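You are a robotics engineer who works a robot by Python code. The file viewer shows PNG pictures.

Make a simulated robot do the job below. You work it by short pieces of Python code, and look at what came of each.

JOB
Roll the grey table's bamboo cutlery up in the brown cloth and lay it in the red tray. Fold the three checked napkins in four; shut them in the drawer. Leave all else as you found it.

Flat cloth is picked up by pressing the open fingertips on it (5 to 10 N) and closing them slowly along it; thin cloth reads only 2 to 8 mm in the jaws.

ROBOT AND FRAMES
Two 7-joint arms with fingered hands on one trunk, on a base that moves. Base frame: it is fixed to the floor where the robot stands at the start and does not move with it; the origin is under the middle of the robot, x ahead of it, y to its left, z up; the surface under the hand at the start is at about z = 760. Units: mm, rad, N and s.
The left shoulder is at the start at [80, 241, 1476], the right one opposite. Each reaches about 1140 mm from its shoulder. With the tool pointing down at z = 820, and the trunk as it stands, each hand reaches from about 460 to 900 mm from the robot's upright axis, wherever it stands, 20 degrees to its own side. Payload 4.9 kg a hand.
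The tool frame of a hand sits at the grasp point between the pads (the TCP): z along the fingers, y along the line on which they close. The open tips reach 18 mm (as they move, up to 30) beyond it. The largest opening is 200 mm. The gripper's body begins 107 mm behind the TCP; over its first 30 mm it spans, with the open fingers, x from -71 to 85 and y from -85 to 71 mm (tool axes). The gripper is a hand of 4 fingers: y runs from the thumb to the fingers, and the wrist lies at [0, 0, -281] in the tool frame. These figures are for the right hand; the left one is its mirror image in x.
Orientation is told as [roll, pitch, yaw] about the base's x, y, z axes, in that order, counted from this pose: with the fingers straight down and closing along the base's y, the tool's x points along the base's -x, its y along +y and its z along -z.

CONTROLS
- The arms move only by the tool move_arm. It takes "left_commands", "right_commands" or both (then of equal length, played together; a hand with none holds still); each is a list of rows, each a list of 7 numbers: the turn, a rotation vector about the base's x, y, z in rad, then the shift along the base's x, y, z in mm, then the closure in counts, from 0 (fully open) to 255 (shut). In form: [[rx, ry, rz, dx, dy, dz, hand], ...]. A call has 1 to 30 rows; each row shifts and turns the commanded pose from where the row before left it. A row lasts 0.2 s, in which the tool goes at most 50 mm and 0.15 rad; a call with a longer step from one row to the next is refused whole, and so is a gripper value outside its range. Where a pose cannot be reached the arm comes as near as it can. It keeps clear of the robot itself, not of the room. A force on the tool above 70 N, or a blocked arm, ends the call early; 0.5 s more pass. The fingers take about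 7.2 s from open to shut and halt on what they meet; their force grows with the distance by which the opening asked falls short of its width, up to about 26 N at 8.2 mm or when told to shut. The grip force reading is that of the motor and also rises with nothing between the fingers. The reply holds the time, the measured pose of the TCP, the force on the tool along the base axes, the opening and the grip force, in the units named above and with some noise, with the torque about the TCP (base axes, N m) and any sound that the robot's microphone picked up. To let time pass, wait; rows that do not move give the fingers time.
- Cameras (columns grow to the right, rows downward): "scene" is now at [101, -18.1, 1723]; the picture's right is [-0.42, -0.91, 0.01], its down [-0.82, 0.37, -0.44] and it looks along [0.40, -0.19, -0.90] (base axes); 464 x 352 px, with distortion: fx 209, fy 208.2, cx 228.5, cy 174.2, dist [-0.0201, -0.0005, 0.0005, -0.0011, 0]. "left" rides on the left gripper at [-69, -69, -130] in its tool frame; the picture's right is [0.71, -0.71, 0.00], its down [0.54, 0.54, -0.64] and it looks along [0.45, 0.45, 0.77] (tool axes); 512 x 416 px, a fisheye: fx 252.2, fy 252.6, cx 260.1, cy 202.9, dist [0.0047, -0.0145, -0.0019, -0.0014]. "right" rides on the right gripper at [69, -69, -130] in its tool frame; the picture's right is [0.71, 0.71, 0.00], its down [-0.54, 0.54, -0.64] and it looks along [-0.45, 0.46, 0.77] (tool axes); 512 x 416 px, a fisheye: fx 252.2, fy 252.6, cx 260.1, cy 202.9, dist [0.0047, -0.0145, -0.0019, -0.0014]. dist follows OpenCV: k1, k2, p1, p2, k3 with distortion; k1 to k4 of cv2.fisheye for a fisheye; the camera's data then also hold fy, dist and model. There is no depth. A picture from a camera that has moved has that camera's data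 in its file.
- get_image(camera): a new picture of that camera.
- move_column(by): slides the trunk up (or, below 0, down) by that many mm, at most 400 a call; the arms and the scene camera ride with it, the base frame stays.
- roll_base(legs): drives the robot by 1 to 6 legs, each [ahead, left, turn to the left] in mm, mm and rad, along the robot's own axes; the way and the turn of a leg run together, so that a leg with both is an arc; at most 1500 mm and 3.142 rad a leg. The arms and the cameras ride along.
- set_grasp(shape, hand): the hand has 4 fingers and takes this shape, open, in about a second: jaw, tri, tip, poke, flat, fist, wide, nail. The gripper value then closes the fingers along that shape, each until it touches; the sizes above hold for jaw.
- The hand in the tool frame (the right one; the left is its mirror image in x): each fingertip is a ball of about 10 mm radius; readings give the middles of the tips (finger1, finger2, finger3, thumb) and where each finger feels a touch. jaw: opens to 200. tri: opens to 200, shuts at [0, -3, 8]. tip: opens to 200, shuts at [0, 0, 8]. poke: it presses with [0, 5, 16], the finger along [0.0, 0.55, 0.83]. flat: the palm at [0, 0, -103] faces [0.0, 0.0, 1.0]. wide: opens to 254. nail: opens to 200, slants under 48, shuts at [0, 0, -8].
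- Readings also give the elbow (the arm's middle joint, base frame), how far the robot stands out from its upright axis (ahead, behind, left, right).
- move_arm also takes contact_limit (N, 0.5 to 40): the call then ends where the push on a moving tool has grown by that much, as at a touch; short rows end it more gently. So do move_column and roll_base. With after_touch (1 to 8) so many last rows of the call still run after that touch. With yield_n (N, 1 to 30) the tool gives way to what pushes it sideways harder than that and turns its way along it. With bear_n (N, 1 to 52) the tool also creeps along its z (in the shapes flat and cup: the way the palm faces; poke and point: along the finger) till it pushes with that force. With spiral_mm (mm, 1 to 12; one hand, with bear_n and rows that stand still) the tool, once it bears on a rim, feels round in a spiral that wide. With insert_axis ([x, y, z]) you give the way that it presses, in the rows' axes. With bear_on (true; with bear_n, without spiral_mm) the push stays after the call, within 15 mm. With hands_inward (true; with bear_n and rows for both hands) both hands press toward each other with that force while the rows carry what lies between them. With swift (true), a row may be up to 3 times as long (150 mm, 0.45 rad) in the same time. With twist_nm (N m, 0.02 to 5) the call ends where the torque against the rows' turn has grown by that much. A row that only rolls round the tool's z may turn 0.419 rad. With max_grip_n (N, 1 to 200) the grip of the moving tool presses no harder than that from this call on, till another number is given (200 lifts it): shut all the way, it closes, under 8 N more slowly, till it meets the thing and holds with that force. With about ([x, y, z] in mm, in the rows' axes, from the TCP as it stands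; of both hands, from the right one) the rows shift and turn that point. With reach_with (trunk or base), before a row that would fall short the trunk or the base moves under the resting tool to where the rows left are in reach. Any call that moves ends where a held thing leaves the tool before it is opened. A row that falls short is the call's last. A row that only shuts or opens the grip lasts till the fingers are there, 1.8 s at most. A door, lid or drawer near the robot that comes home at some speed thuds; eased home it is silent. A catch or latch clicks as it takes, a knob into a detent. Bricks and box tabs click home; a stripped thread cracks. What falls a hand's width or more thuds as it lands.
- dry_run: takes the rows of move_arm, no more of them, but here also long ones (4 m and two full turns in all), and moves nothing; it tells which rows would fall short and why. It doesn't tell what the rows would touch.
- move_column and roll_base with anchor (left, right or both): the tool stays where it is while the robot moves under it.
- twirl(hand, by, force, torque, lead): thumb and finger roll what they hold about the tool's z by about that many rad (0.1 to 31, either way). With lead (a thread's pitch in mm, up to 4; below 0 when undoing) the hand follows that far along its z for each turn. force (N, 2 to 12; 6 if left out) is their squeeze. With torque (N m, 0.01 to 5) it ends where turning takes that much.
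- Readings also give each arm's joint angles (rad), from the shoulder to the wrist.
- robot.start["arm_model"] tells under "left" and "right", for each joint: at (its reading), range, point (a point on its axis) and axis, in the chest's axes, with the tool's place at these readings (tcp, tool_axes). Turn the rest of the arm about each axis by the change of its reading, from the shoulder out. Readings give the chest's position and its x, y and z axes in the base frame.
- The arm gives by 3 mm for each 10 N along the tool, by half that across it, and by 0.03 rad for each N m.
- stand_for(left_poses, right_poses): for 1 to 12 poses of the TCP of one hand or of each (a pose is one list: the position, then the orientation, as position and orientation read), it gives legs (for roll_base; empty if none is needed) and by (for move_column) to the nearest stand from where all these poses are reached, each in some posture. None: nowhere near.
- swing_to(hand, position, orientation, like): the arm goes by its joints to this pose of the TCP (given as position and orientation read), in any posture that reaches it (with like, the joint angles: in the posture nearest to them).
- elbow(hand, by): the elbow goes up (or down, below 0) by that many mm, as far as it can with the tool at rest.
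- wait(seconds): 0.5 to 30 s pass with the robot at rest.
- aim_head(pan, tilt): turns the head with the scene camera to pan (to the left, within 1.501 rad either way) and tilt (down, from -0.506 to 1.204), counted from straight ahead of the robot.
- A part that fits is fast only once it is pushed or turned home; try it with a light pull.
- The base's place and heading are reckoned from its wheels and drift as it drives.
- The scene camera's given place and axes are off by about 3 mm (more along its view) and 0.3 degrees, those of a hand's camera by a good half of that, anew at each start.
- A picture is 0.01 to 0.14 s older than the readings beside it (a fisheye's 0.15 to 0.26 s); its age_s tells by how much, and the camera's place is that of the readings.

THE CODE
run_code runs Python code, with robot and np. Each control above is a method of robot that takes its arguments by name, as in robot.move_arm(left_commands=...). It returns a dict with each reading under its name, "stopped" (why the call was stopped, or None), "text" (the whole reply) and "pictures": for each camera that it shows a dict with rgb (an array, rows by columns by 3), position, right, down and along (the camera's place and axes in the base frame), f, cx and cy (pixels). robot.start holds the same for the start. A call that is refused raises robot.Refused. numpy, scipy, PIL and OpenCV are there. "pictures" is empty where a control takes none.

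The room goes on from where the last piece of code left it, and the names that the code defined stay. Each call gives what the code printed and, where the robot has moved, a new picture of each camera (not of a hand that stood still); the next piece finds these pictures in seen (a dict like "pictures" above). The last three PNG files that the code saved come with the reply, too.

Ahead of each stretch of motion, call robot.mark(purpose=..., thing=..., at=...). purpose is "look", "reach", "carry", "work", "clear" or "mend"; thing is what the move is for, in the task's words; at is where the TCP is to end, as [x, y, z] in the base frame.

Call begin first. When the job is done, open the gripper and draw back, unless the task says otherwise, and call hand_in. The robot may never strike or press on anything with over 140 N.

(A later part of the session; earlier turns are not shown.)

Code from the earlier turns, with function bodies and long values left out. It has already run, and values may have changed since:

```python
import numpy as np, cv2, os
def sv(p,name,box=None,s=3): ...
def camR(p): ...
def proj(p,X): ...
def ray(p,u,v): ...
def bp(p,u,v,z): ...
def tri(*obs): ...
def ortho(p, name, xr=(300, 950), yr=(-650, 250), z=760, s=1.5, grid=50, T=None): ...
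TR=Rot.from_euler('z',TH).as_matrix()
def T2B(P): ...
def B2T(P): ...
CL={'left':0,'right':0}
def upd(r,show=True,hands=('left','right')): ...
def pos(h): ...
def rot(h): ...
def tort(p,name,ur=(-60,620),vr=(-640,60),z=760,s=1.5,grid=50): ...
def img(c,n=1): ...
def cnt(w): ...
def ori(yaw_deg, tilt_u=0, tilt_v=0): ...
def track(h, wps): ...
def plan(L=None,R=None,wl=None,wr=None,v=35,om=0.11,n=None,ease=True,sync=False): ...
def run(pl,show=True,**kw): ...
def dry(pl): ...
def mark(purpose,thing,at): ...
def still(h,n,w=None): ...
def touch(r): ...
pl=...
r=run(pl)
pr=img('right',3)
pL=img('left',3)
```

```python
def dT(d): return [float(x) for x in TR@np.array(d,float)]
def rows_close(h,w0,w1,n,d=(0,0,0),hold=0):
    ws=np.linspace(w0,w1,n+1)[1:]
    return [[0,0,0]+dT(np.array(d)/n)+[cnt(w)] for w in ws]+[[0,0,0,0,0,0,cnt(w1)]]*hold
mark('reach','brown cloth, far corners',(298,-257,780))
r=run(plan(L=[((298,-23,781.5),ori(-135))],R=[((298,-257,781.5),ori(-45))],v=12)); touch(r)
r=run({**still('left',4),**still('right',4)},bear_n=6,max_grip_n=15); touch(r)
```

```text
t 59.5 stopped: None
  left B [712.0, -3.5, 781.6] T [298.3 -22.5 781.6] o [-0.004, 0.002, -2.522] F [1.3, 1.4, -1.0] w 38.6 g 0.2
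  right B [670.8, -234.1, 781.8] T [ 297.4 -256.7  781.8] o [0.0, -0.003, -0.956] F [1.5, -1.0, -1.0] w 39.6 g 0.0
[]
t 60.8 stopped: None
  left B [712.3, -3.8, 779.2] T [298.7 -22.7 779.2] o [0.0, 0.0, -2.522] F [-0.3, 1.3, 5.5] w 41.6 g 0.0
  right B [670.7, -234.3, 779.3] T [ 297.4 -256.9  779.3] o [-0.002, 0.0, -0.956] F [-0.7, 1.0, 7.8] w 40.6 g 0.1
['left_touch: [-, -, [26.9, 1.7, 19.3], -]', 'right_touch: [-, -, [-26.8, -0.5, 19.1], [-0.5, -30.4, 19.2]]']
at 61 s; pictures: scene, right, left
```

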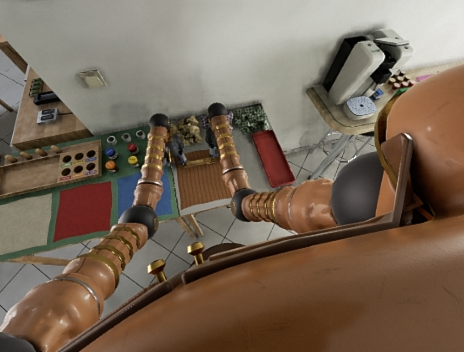

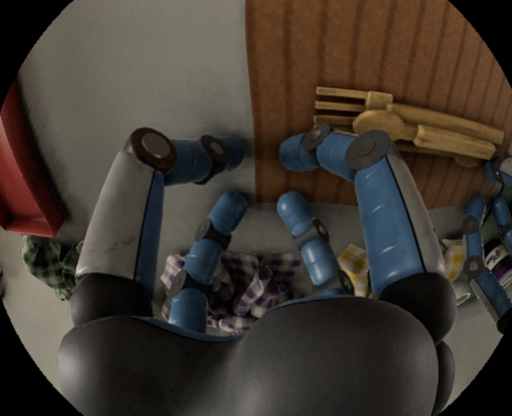

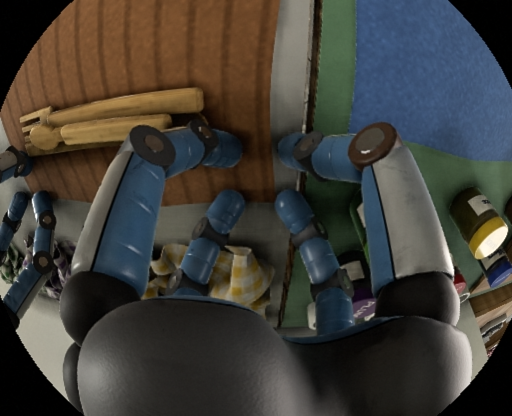

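```python
mark('work','brown cloth: pinch up the far edge',(287,-246,779))
r=run({'left_commands':rows_close('left',40,0,10,(-10,-10,0),1),'right_commands':rows_close('right',40,0,10,(-10,10,0),1)},bear_n=6); touch(r)
print(r['left_fingertips'],r['right_fingertips'])
mark('work','brown cloth: fold the edge over the cutlery',(190,-246,790))
r=run(plan(L=[((287,-33,800),None)],R=[((286,-247,800),None)],v=6,ease=False)); touch(r)
pr=img('right',3);pL=img('left',3);ps=img('scene',4)
sv(pr,'a.png',(130,30,450,300),3);sv(pL,'b.png',(70,30,390,300),3)
```

```text
t 63.5 stopped: None
  left B [700.6, -12.4, 774.2] T [288.6 -33.2 774.2] o [0.0, 0.003, -2.522] F [2.7, 0.0, 3.9] w 24.1 g 15.1
  right B [664.0, -221.9, 784.1] T [ 288.6 -245.9  784.1] o [0.004, -0.005, -0.956] F [1.9, -1.7, 16.9] w 0.0 g 3.7
[]
[[-10.6, -2.7, 3.6], [3.0, 11.8, 3.8], [8.8, -1.5, 1.2], [0.1, -13.0, 3.3]] [[10.3, -0.7, 13.2], [0.7, 9.4, 13.1], [-9.7, -1.3, 13.1], [-0.4, -12.3, 13.1]]
t 65.3 stopped: None
  left B [698.4, -11.1, 797.1] T [286.2 -32.3 797.1] o [-0.004, 0.002, -2.522] F [1.6, -0.7, 0.3] w 21.4 g 15.0
  right B [659.7, -223.0, 792.8] T [ 284.6 -247.7  792.8] o [-0.002, 0.0, -0.956] F [1.6, -0.3, -0.6] w 0.0 g 3.3
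[]
at 66 s; pictures: scene, right, left, a.png, b.png
```

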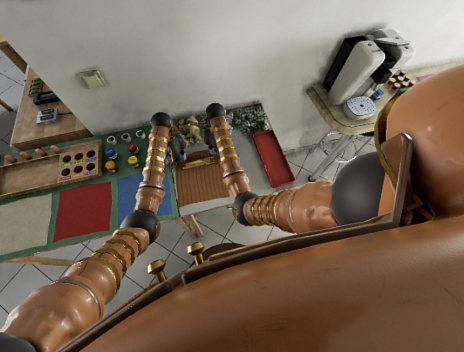

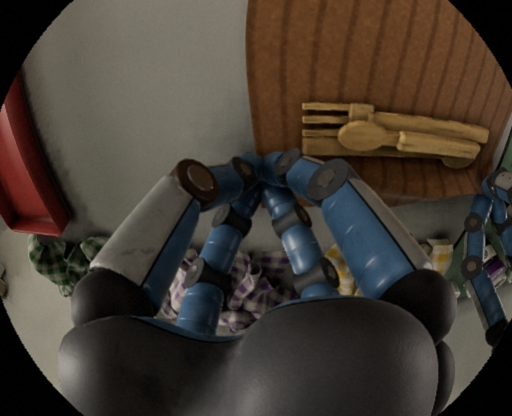

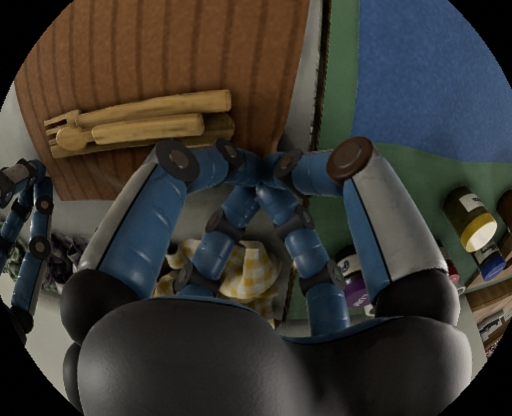

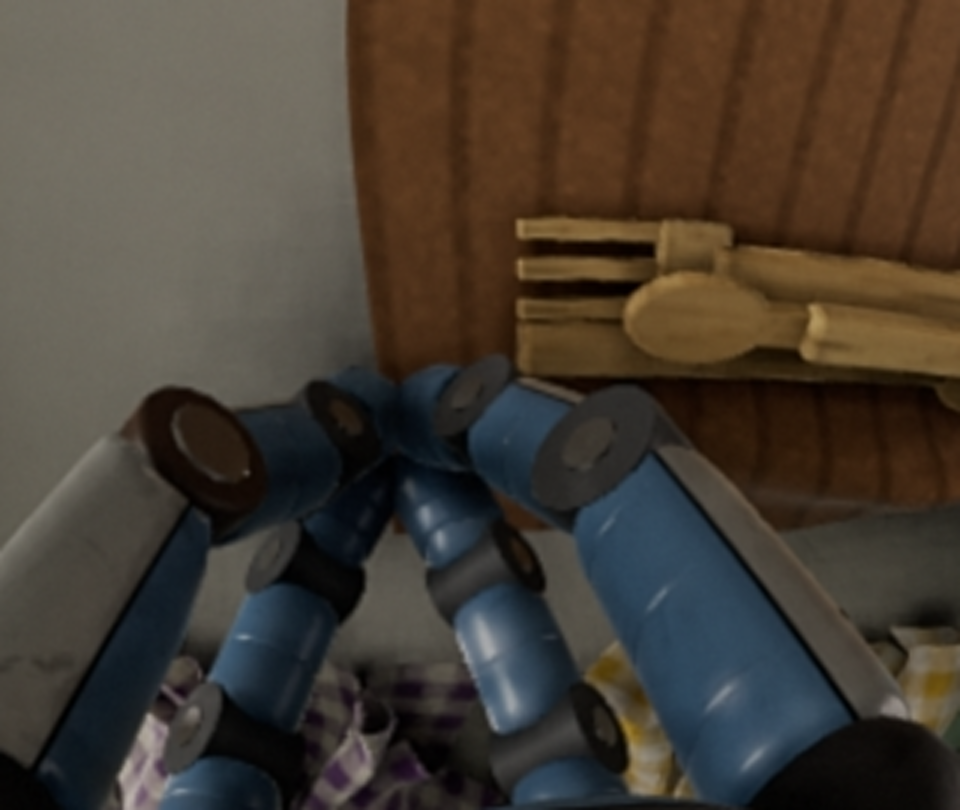

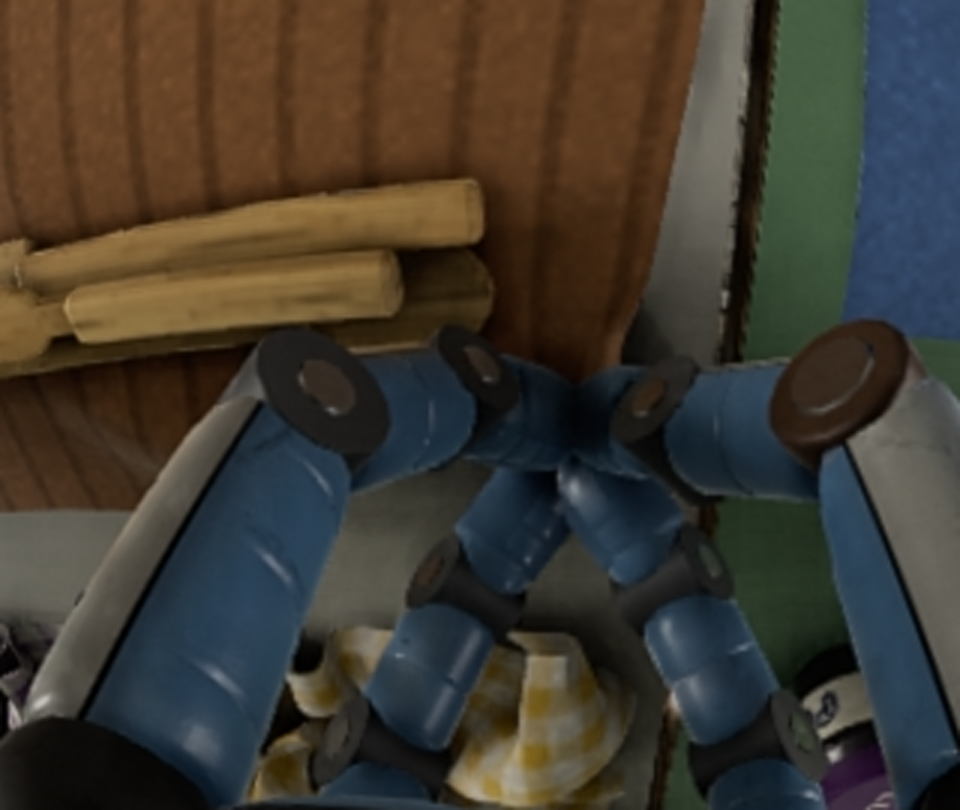

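```python
tort(pr,'a.png',(150,400),(-340,20),z=761,s=2.8)
tort(pL,'b.png',(150,400),(-280,80),z=761,s=2.8)
def enh(p,name,box,s=4,g=0.6):
    im=p['rgb'][box[1]:box[3],box[0]:box[2]].astype(float)/255
    im=(np.clip(im/np.percentile(im,99.5),0,1)**g*255).astype(np.uint8); sv(im,name,None,s)
enh(pr,'c.png',(210,110,512,250),4)
print(r['text'])
```

```text
time: 65.3
left_position: [698.4, -11.1, 797.1]
left_orientation: [-0.004, 0.002, -2.522]
left_ft_force: [1.6, -0.7, 0.3]
left_moment: [0.09, 0.29, 0.1]
left_width: 21.4
left_grasp_force: 15.0
left_shape: jaw
left_fingertips: [[-11.0, -2.4, 2.8], [3.0, 11.8, 3.8], [9.4, -1.2, 1.4], [0.2, -13.2, 3.7]]
left_joint angles: [-0.346, 0.487, -0.096, 1.145, 0.033, -1.625, -0.518]
left_elbow: [310.0, 154.0, 1101.0]
right_position: [659.7, -223.0, 792.8]
right_orientation: [-0.002, 0.0, -0.956]
right_ft_force: [1.6, -0.3, -0.6]
right_moment: [0.21, 0.48, -0.09]
right_width: 0.0
right_grasp_force: 3.3
right_shape: jaw
right_fingertips: [[10.8, -0.4, 11.3], [-0.6, 12.6, 10.7], [-11.2, -0.4, 11.2], [-1.0, -11.2, 10.4]]
right_joint angles: [-0.576, 0.321, 0.733, 1.468, -0.209, -1.7, -0.775]
right_elbow: [238.0, -171.0, 1062.0]
left joints allow a turn about the tool's z of: [2.618, -3.84]
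right joints allow a turn about the tool's z of: [4.538, -2.269]
trunk travel left (down, up): [-494.0, 346.0]
robot x, y, heading: [-2.8, -2.3, -0.0]
stands out: [770.0, 300.0, 350.0, 340.0]
chest position: [15.8, 8.8, 1477.5]
chest axes: [[0.9999, 0.0, -0.0107], [0.0, 1.0, -0.0059], [0.0107, 0.0059, 0.9999]]
head pan, tilt: [-0.433, 1.108]
at 66 s; pictures: a.png, b.png, c.png
```

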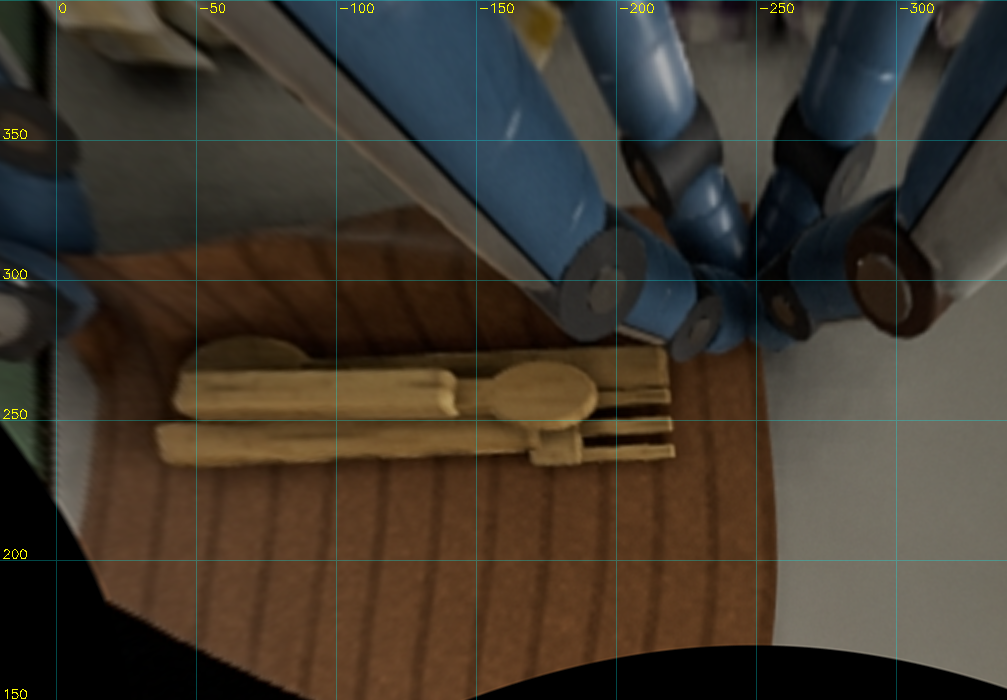

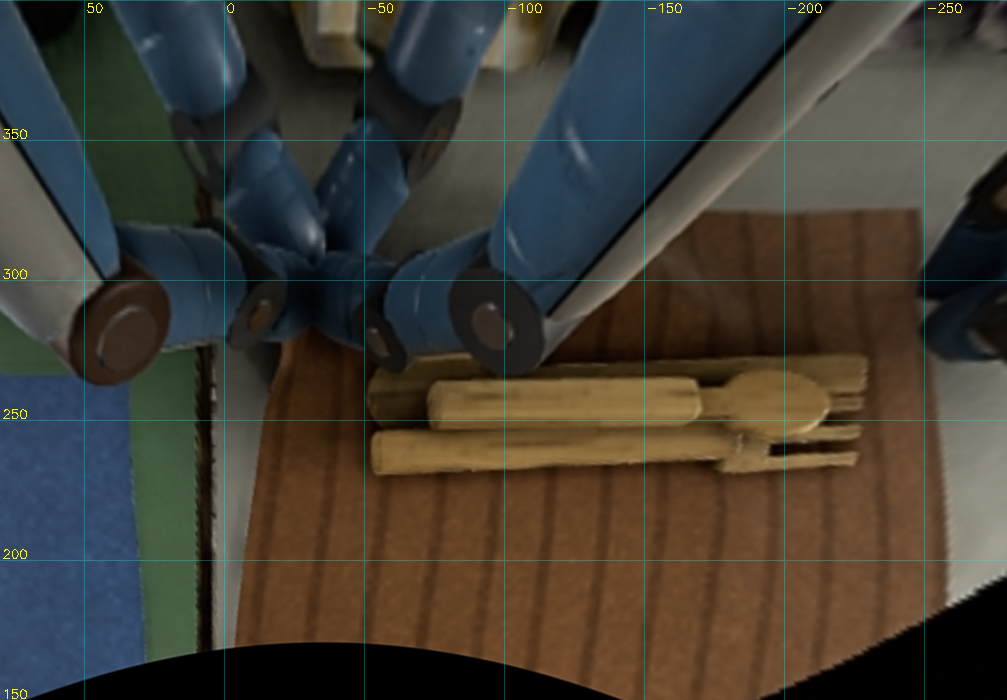

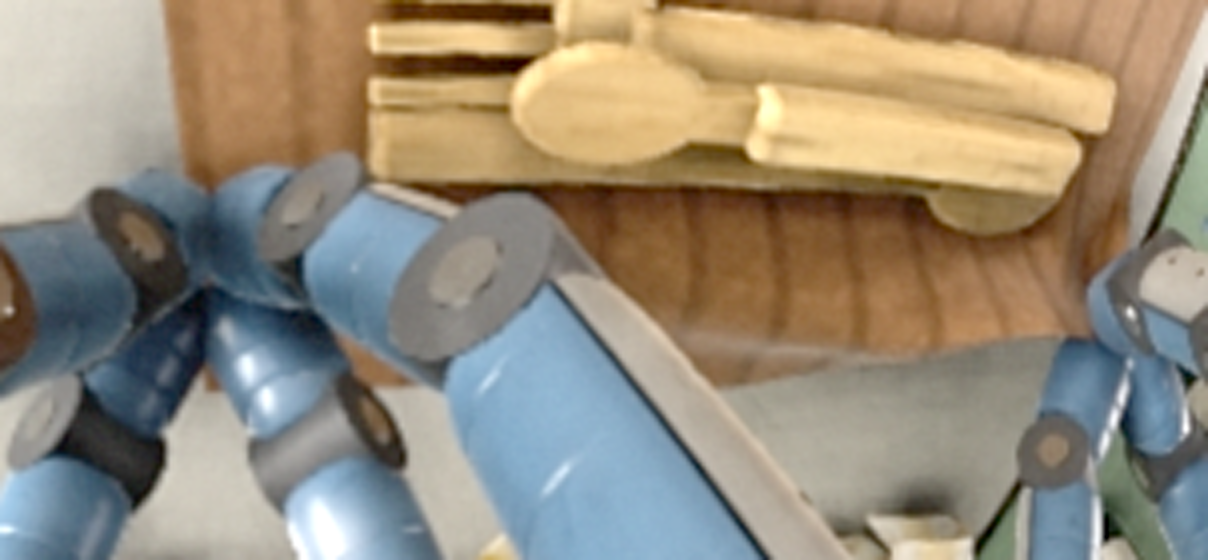

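```python
mark('mend','brown cloth, far right corner',(289,-234,780))
pl=plan(R=[((288,-240,800),ori(-20)),((289,-234,796),ori(0))],wr=36,n=8)
dry(pl); r=run(pl)
r=run(plan(R=[((289,-234,781),ori(0))],v=8,ease=False))
r=run(still('right',4),bear_n=8); touch(r); print(r['right_fingertips'])
pr=img('right',3); tort(pr,'a.png',(150,400),(-340,20),z=761,s=2.8)
```

```text
dry: 8 every row is in reach
right fingertips at the last pose, as now bent (base frame): [[656.0, -208.0, 786.0], [668.0, -199.0, 786.0], [677.0, -212.0, 786.0], [665.0, -221.0, 786.0]]
t 67.8 stopped: None
  right B [666.5, -210.2, 795.7] T [ 289.1 -233.9  795.7] o [0.003, 0.0, -0.173] F [0.4, -1.1, -1.5] w 35.6 g 0.0
t 68.7 stopped: None
  right B [666.6, -209.9, 780.8] T [ 289.1 -233.6  780.8] o [0.002, 0.002, -0.175] F [1.5, -0.6, -1.3] w 35.6 g 0.1
t 69.7 stopped: None
  right B [667.1, -210.1, 779.5] T [ 289.7 -233.7  779.5] o [0.0, -0.002, -0.175] F [-0.3, -2.2, 9.3] w 36.0 g 0.1
['right_touch: [-, -, -, [0.9, -28.9, 19.6]]']
[[27.7, 0.2, 8.5], [0.0, 26.8, 8.3], [-27.5, 0.1, 7.3], [-0.2, -25.9, 7.7]]
at 70 s; pictures: scene, right, a.png
```

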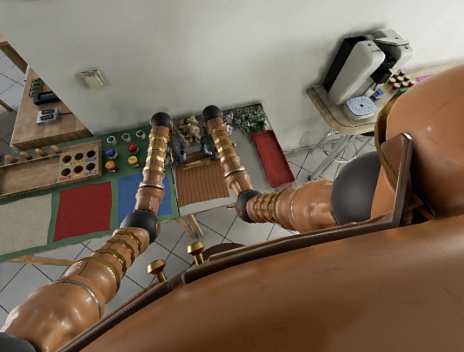

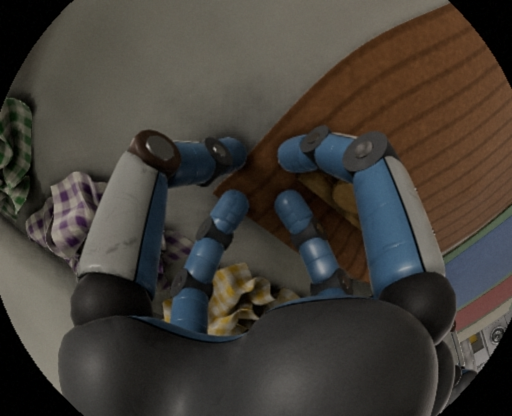

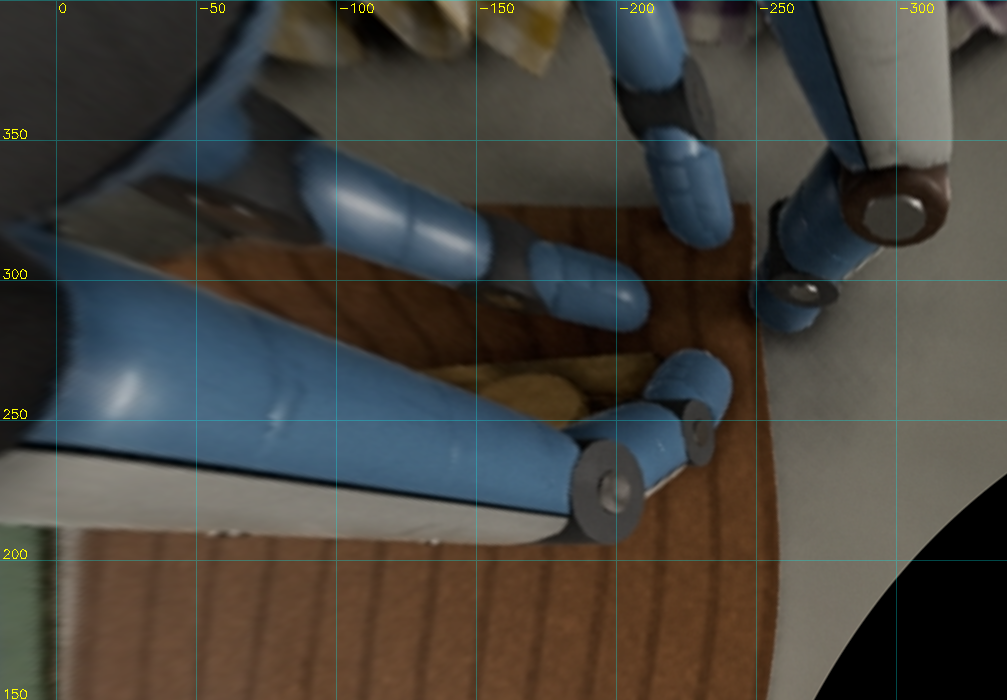

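```python
r=run({'right_commands':rows_close('right',36,0,12,(0,0,0),1)},bear_n=8); touch(r); print(r['right_fingertips'])
pr=img('right',3); enh(pr,'a.png',(170,90,370,270),5)
```

```text
t 73.8 stopped: None
  right B [667.6, -210.2, 775.3] T [ 290.2 -233.7  775.3] o [-0.002, -0.004, -0.173] F [1.7, -4.2, 8.2] w 21.4 g 15.8
[]
[[9.3, -0.7, 1.8], [-0.1, 9.5, 2.4], [-11.5, 1.5, 3.8], [0.4, -12.5, 4.2]]
at 74 s; pictures: scene, right, a.png
```

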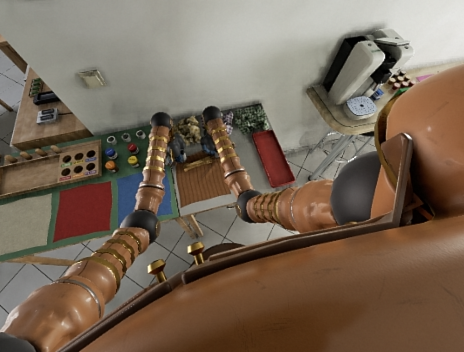

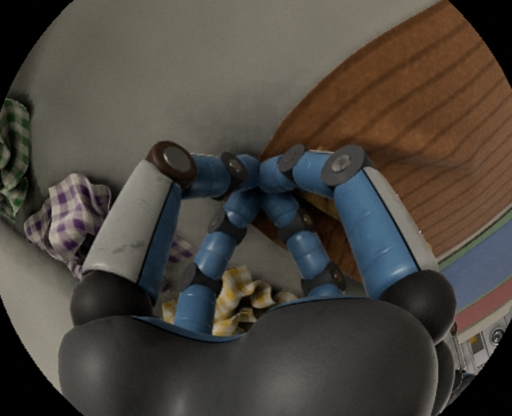

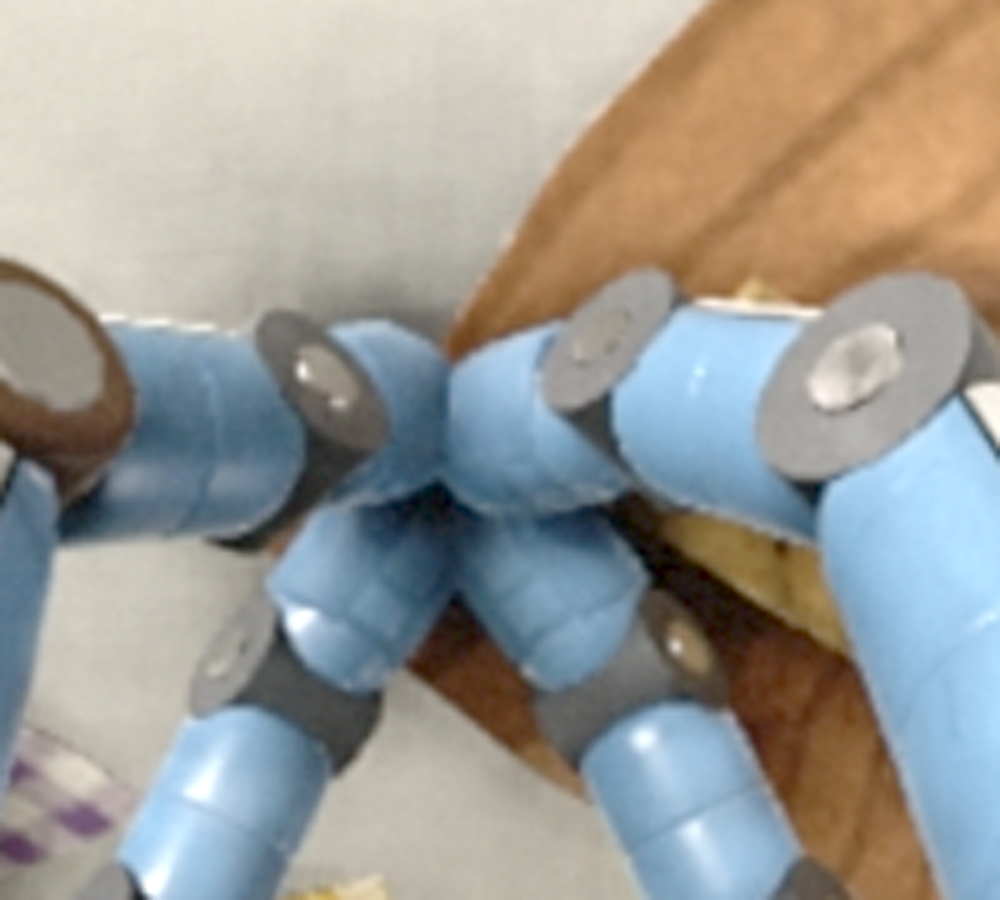

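```python
mark('work','brown cloth: fold the edge over the cutlery',(235,-236,828))
pl=plan(L=[((284,-33,803),None),((268,-34,828),None),((232,-34,842),None)],R=[((286,-234,795),None),((270,-235,816),None),((236,-236,830),None)],v=8,sync=True)
dry(pl); r=run(pl); touch(r)
pr=img('right',3);pL=img('left',3);ps=img('scene',4)
sv(pr,'a.png',(150,0,512,300),3);sv(pL,'b.png',(0,0,390,300),3); sv(ps,'c.png',(150,110,290,230),7)
```

```text
dry: 14 every row is in reach
left fingertips at the last pose, as now bent (base frame): [[635.0, -8.0, 839.0], [654.0, -12.0, 839.0], [652.0, 2.0, 840.0], [637.0, 7.0, 838.0]]
right fingertips at the last pose, as now bent (base frame): [[604.0, -203.0, 824.0], [614.0, -193.0, 824.0], [625.0, -204.0, 822.0], [610.0, -216.0, 822.0]]
t 77.1 stopped: None
  left B [644.7, -2.8, 841.7] T [231.9 -33.4 841.7] o [-0.002, 0.002, -2.522] F [0.5, -0.2, -1.6] w 21.1 g 15.3
  right B [613.0, -202.9, 825.9] T [ 235.1 -235.9  825.9] o [0.0, 0.002, -0.175] F [1.9, -0.6, -2.0] w 21.1 g 15.3
[]
at 77 s; pictures: scene, right, left, a.png, b.png, c.png
```

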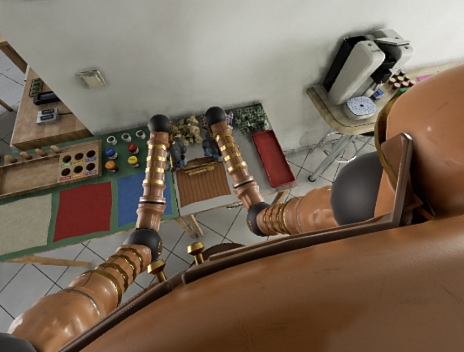

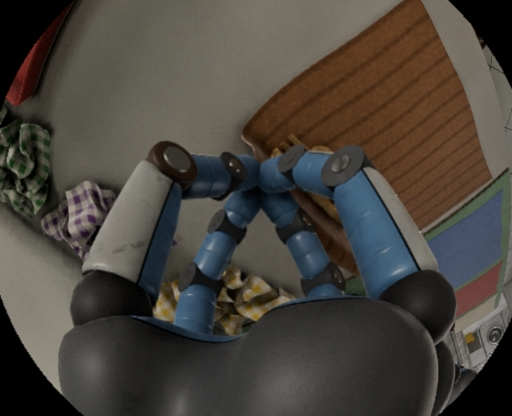

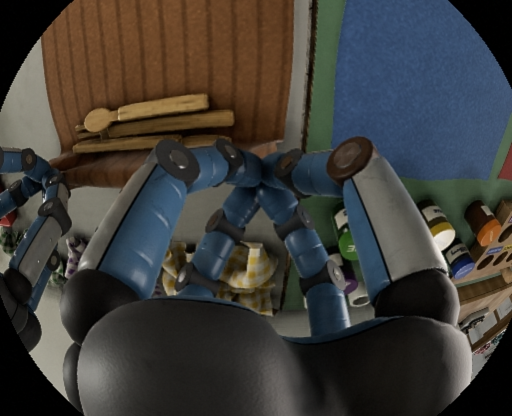

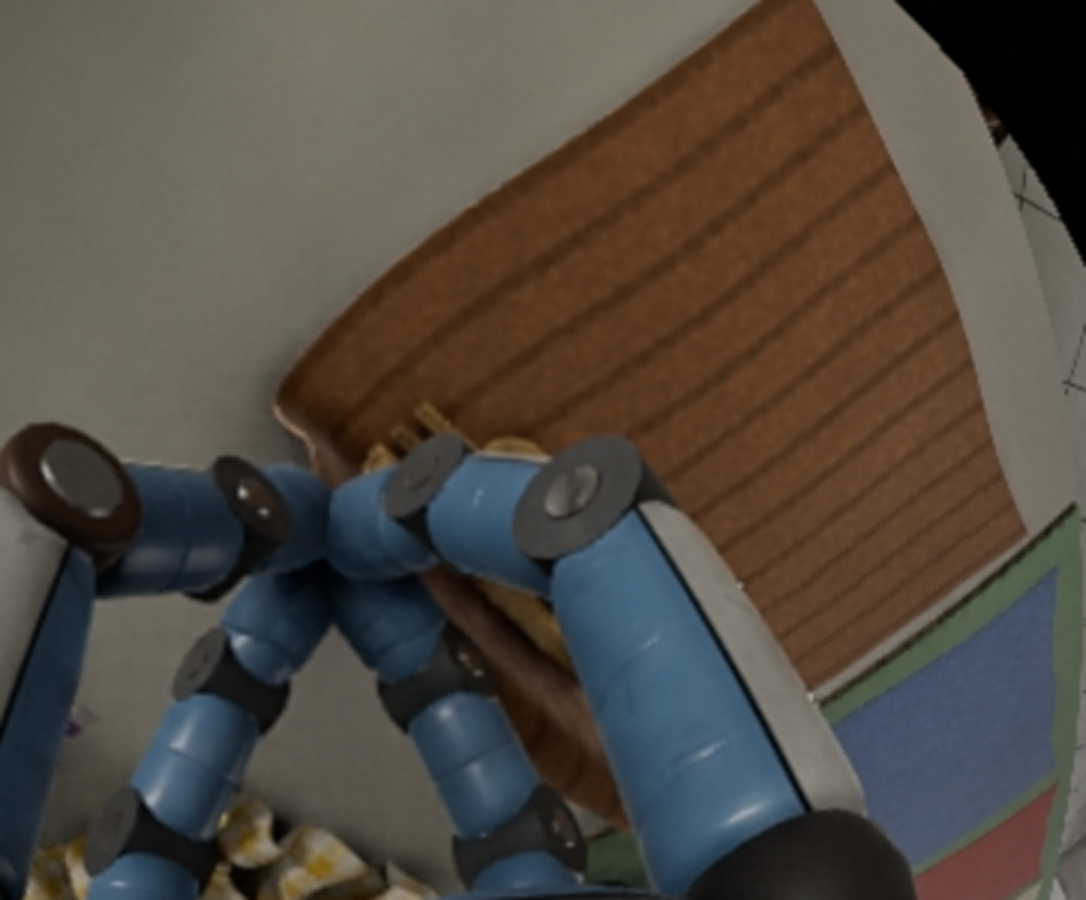

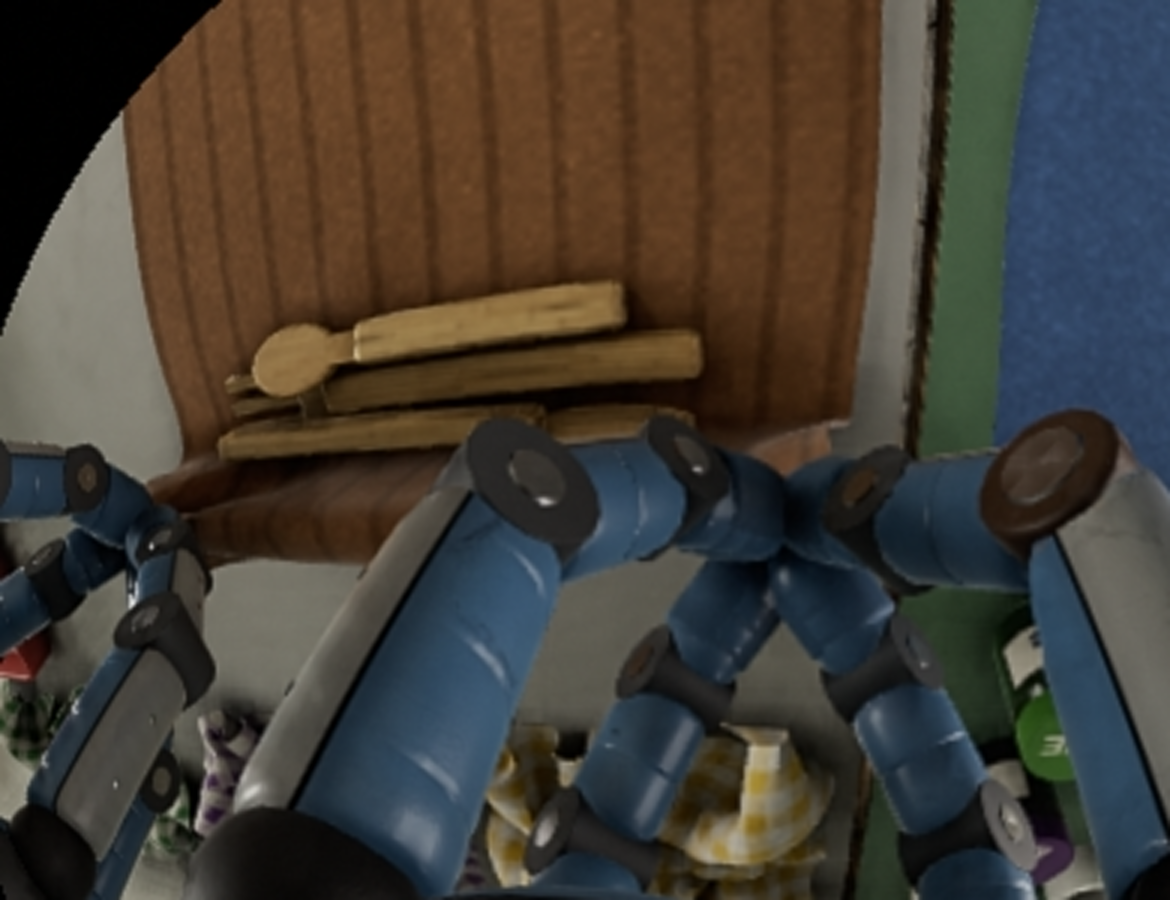

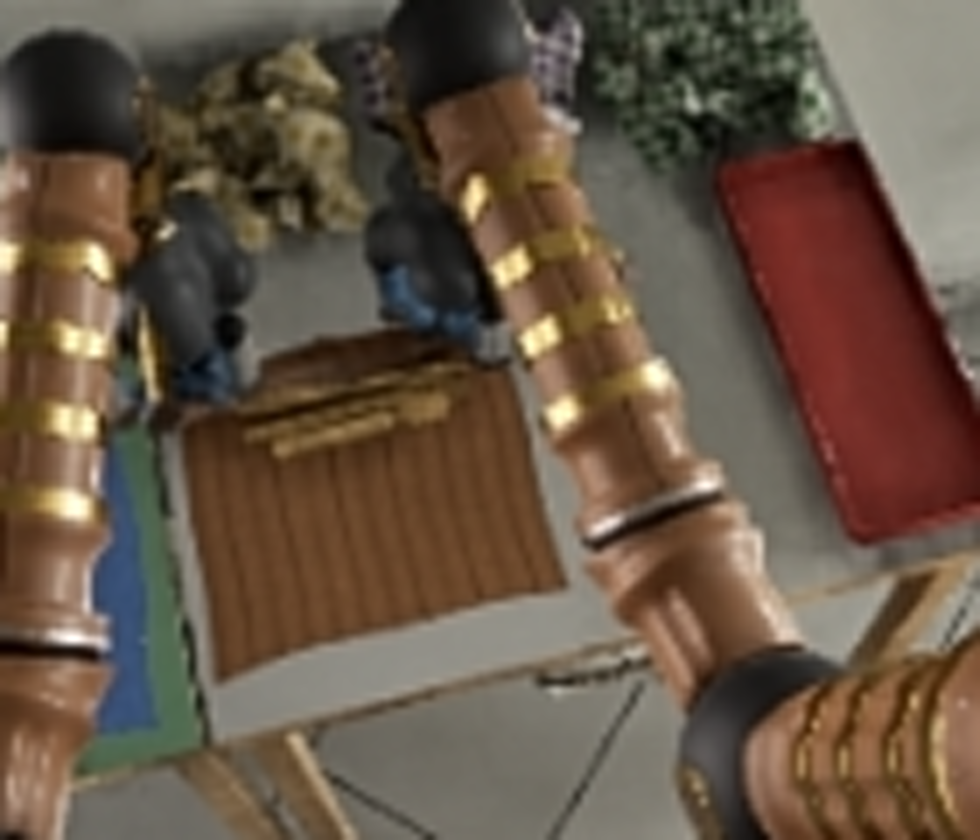

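```python
tort(pL,'a.png',(0,350),(-320,40),z=766,s=2.8)
tort(pr,'b.png',(0,350),(-320,40),z=761,s=2.8)
```

```text
at 77 s; pictures: a.png, b.png
```

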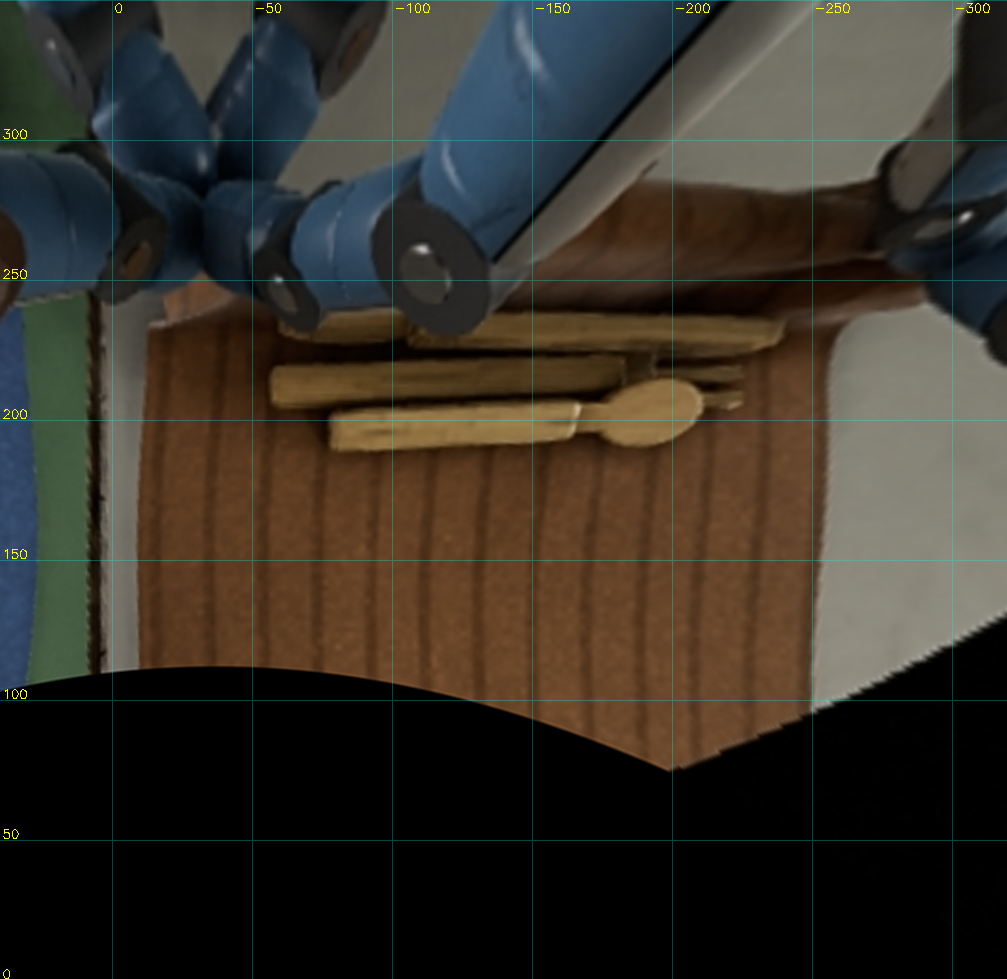

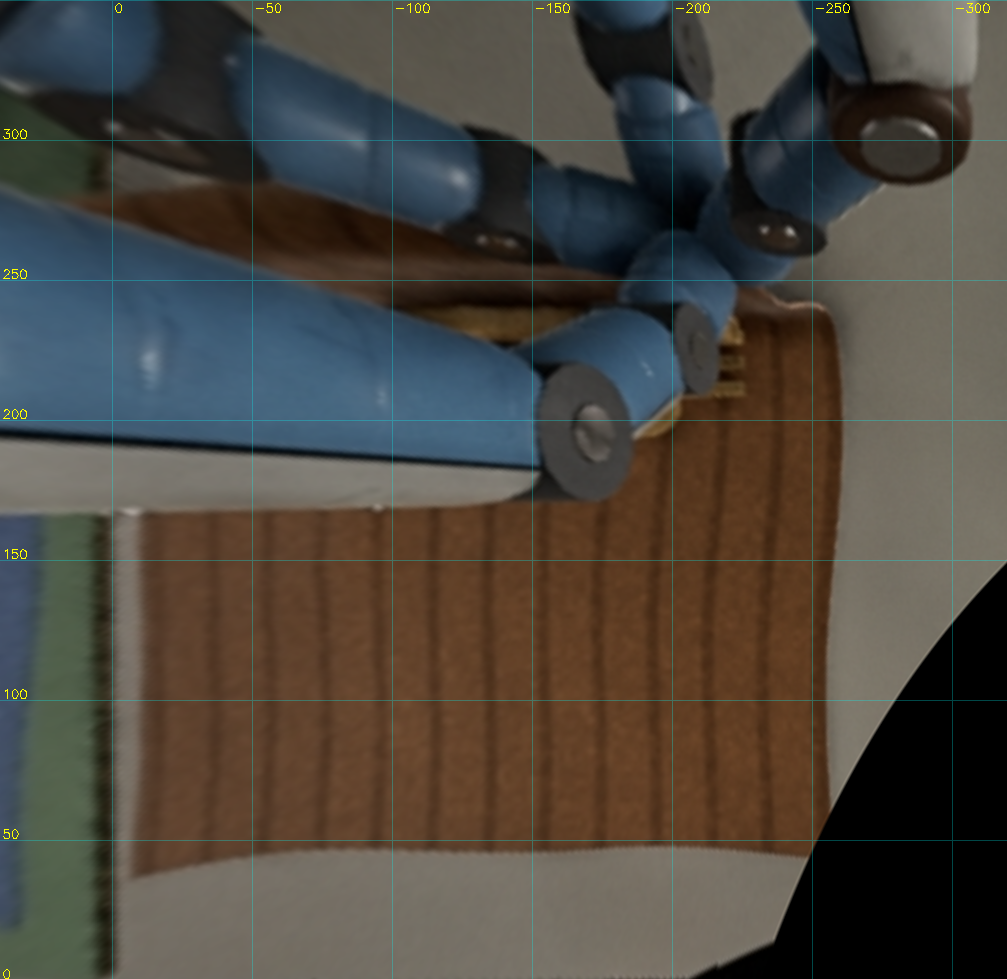

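```python
mark('work','brown cloth: fold the edge over the cutlery',(178,-238,790))
pl=plan(L=[((200,-33,828),ori(-135,10)),((176,-32,803),ori(-135,22)),((167,-32,784),ori(-135,30))],
        R=[((208,-237,817),ori(0,10)),((187,-238,799),ori(0,22)),((179,-238,785),ori(0,30))],v=8,om=0.06,sync=True)
dry(pl); r=run(pl); touch(r)
pr=img('right',3);pL=img('left',3);ps=img('scene',4)
sv(pr,'a.png',(150,0,512,300),3);sv(pL,'b.png',(0,0,390,300),3); sv(ps,'c.png',(150,110,290,230),7)
```

```text
dry: 14 every row is in reach
left fingertips at the last pose, as now bent (base frame): [[574.0, 4.0, 777.0], [590.0, 0.0, 786.0], [588.0, 15.0, 785.0], [577.0, 19.0, 776.0]]
right fingertips at the last pose, as now bent (base frame): [[550.0, -195.0, 779.0], [560.0, -186.0, 783.0], [569.0, -197.0, 787.0], [557.0, -209.0, 781.0]]
t 80.1 stopped: stopped in row 12 (left hand): the held thing left the tool; the commanded pose is now the measured one
  left B [584.0, 8.5, 794.4] T [170.2 -32.7 794.4] o [0.337, 0.316, -2.473] F [0.6, 1.2, -0.3] w 10.9 g 0.2
  right B [559.6, -196.3, 792.0] T [ 181.4 -238.6  792. ] o [0.0, -0.456, -0.176] F [2.0, -0.5, -1.3] w 21.1 g 15.5
[]
at 81 s; pictures: scene, right, left, a.png, b.png, c.png
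```

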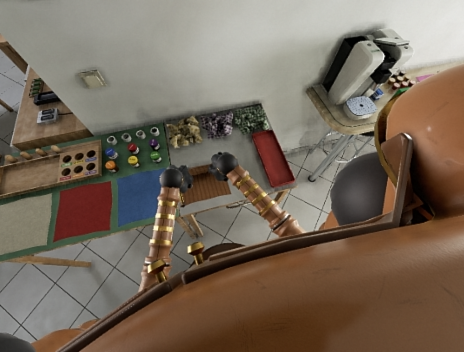

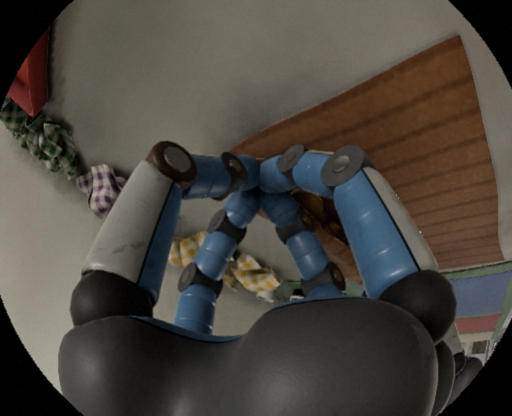

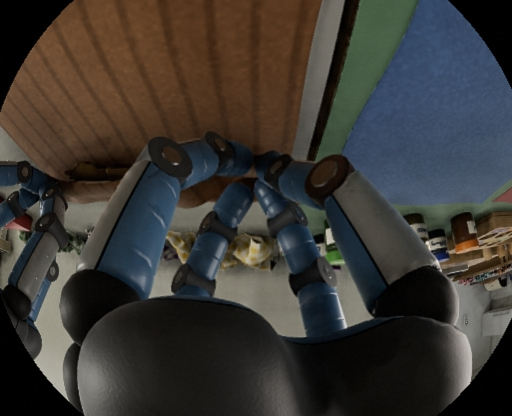

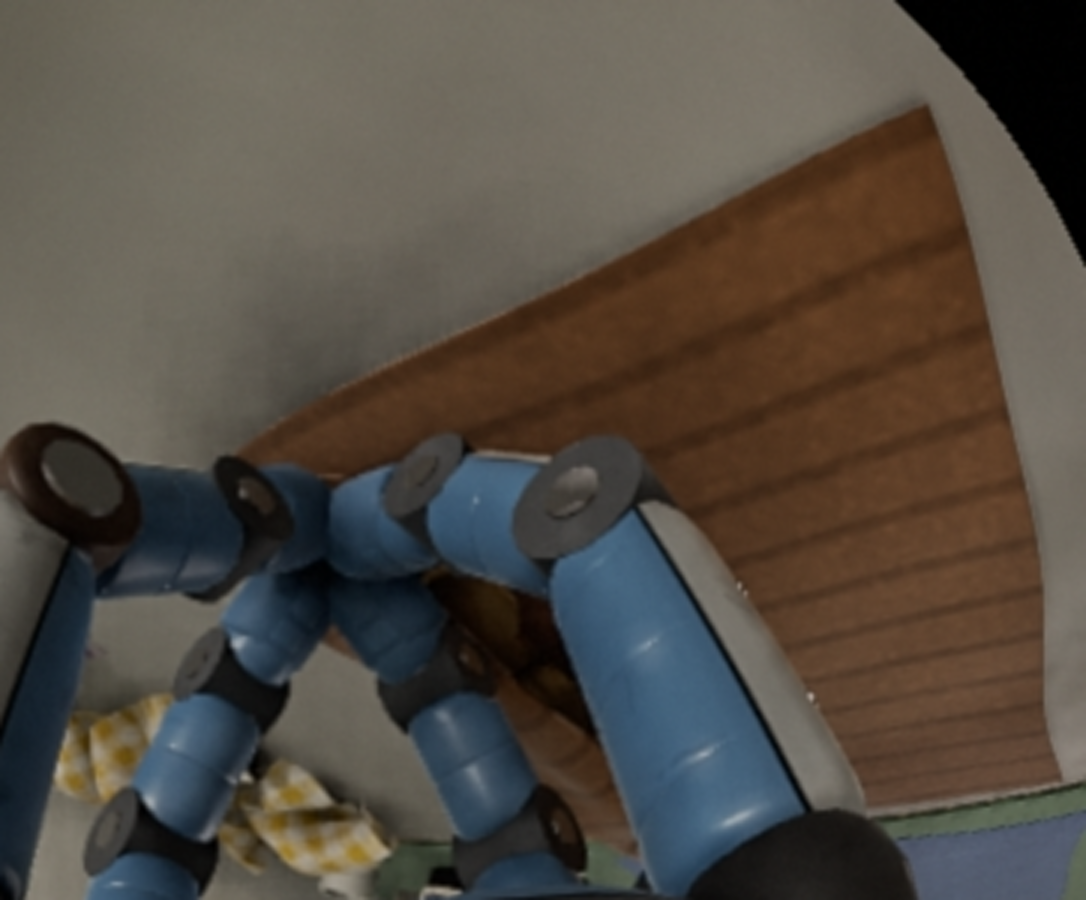

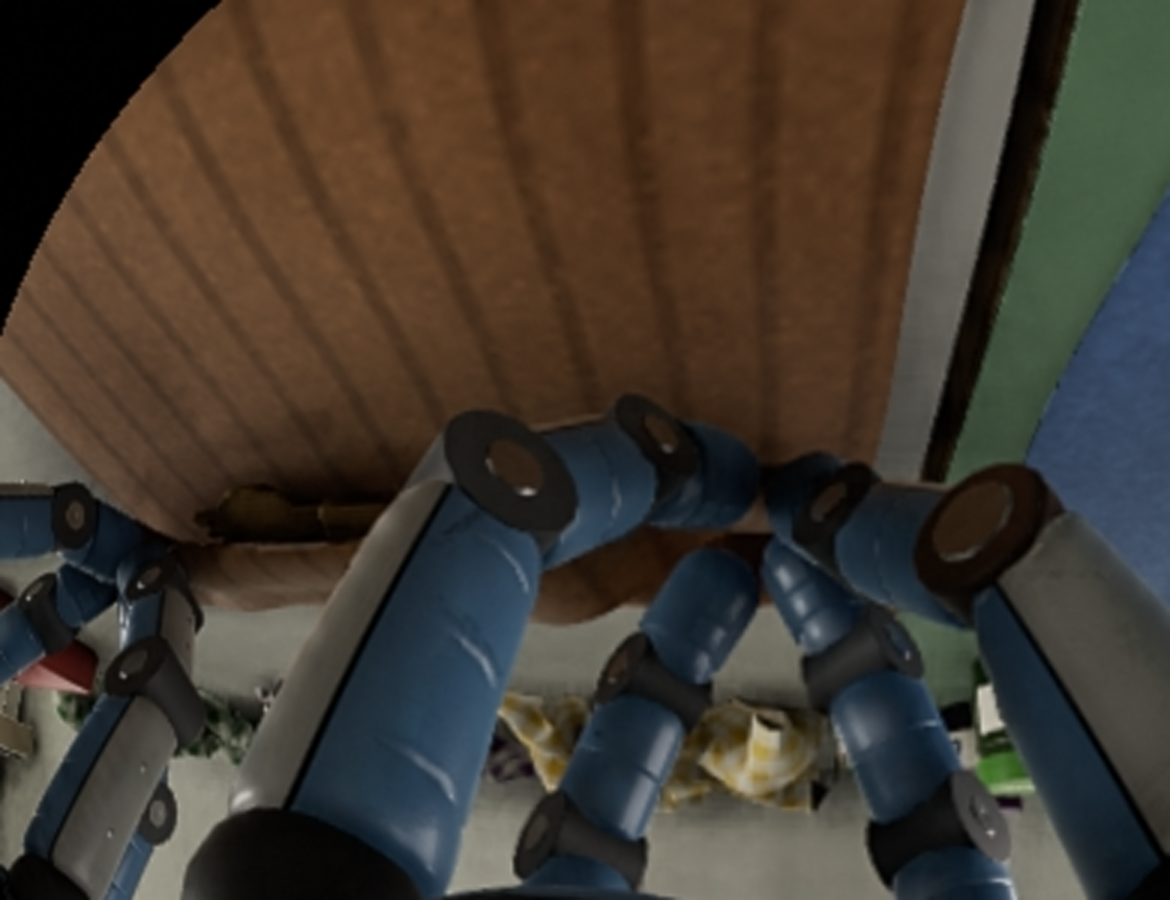

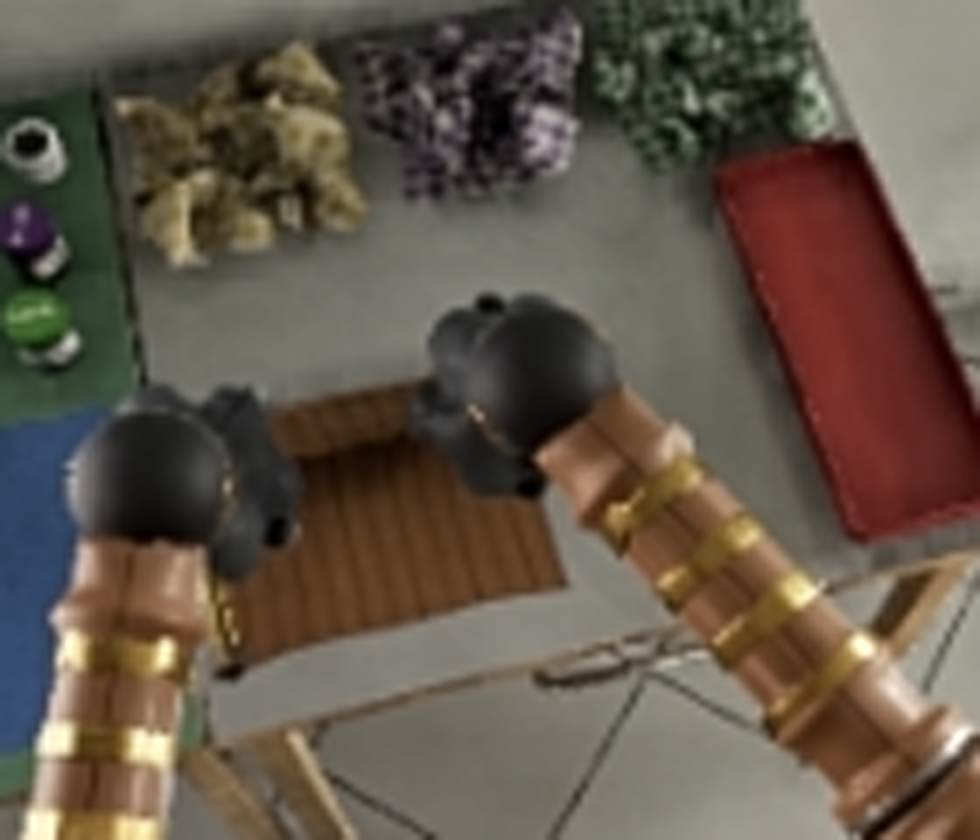

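```python
r=run(plan(R=[((175,-238,783),ori(0,30))],v=6,ease=False))
mark('clear','brown cloth',(150,-245,850))
r=run({**still('left',1,40),**still('right',1,40)})
pl=plan(L=[((150,-30,810),ori(-135,26)),((150,20,850),ori(-135,10)),((190,90,880),ori(-135,0))],
        R=[((160,-240,795),ori(0,28)),((150,-235,830),ori(0,15)),((185,-200,860),ori(0,0))],v=22,om=0.08,sync=True)
r=run(pl)
pr=img('right',3);pL=img('left',3);ps=img('scene',4)
tort(pr,'a.png',(20,320),(-320,40),z=772,s=2.8);tort(pL,'b.png',(20,320),(-320,40),z=772,s=2.8); sv(ps,'c.png',(150,110,290,230),7)
```

```text
t 82.4 stopped: None
  right B [555.0, -195.3, 783.8] T [ 176.7 -238.4  783.8] o [-0.002, -0.524, -0.169] F [1.2, -1.0, -1.1] w 20.8 g 14.9
t 83.7 stopped: None
  left B [584.2, 8.9, 794.3] T [170.3 -32.3 794.3] o [0.337, 0.316, -2.475] F [1.6, 2.0, -0.7] w 40.6 g 0.1
  right B [555.6, -194.8, 786.5] T [ 177.2 -237.8  786.5] o [-0.002, -0.525, -0.169] F [3.2, -2.2, 6.8] w 39.6 g 0.0
t 87.0 stopped: None
  left B [625.3, 125.0, 878.7] T [190.8  89.2 878.7] o [0.0, 0.0, -2.531] F [2.8, 1.2, -3.7] w 40.6 g 0.0
  right B [569.0, -158.6, 856.1] T [ 184.2 -199.9  856.1] o [0.003, -0.002, -0.173] F [1.3, -1.1, -1.8] w 39.6 g 0.0
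at 87 s; pictures: scene, right, left, a.png, b.png, c.png
```

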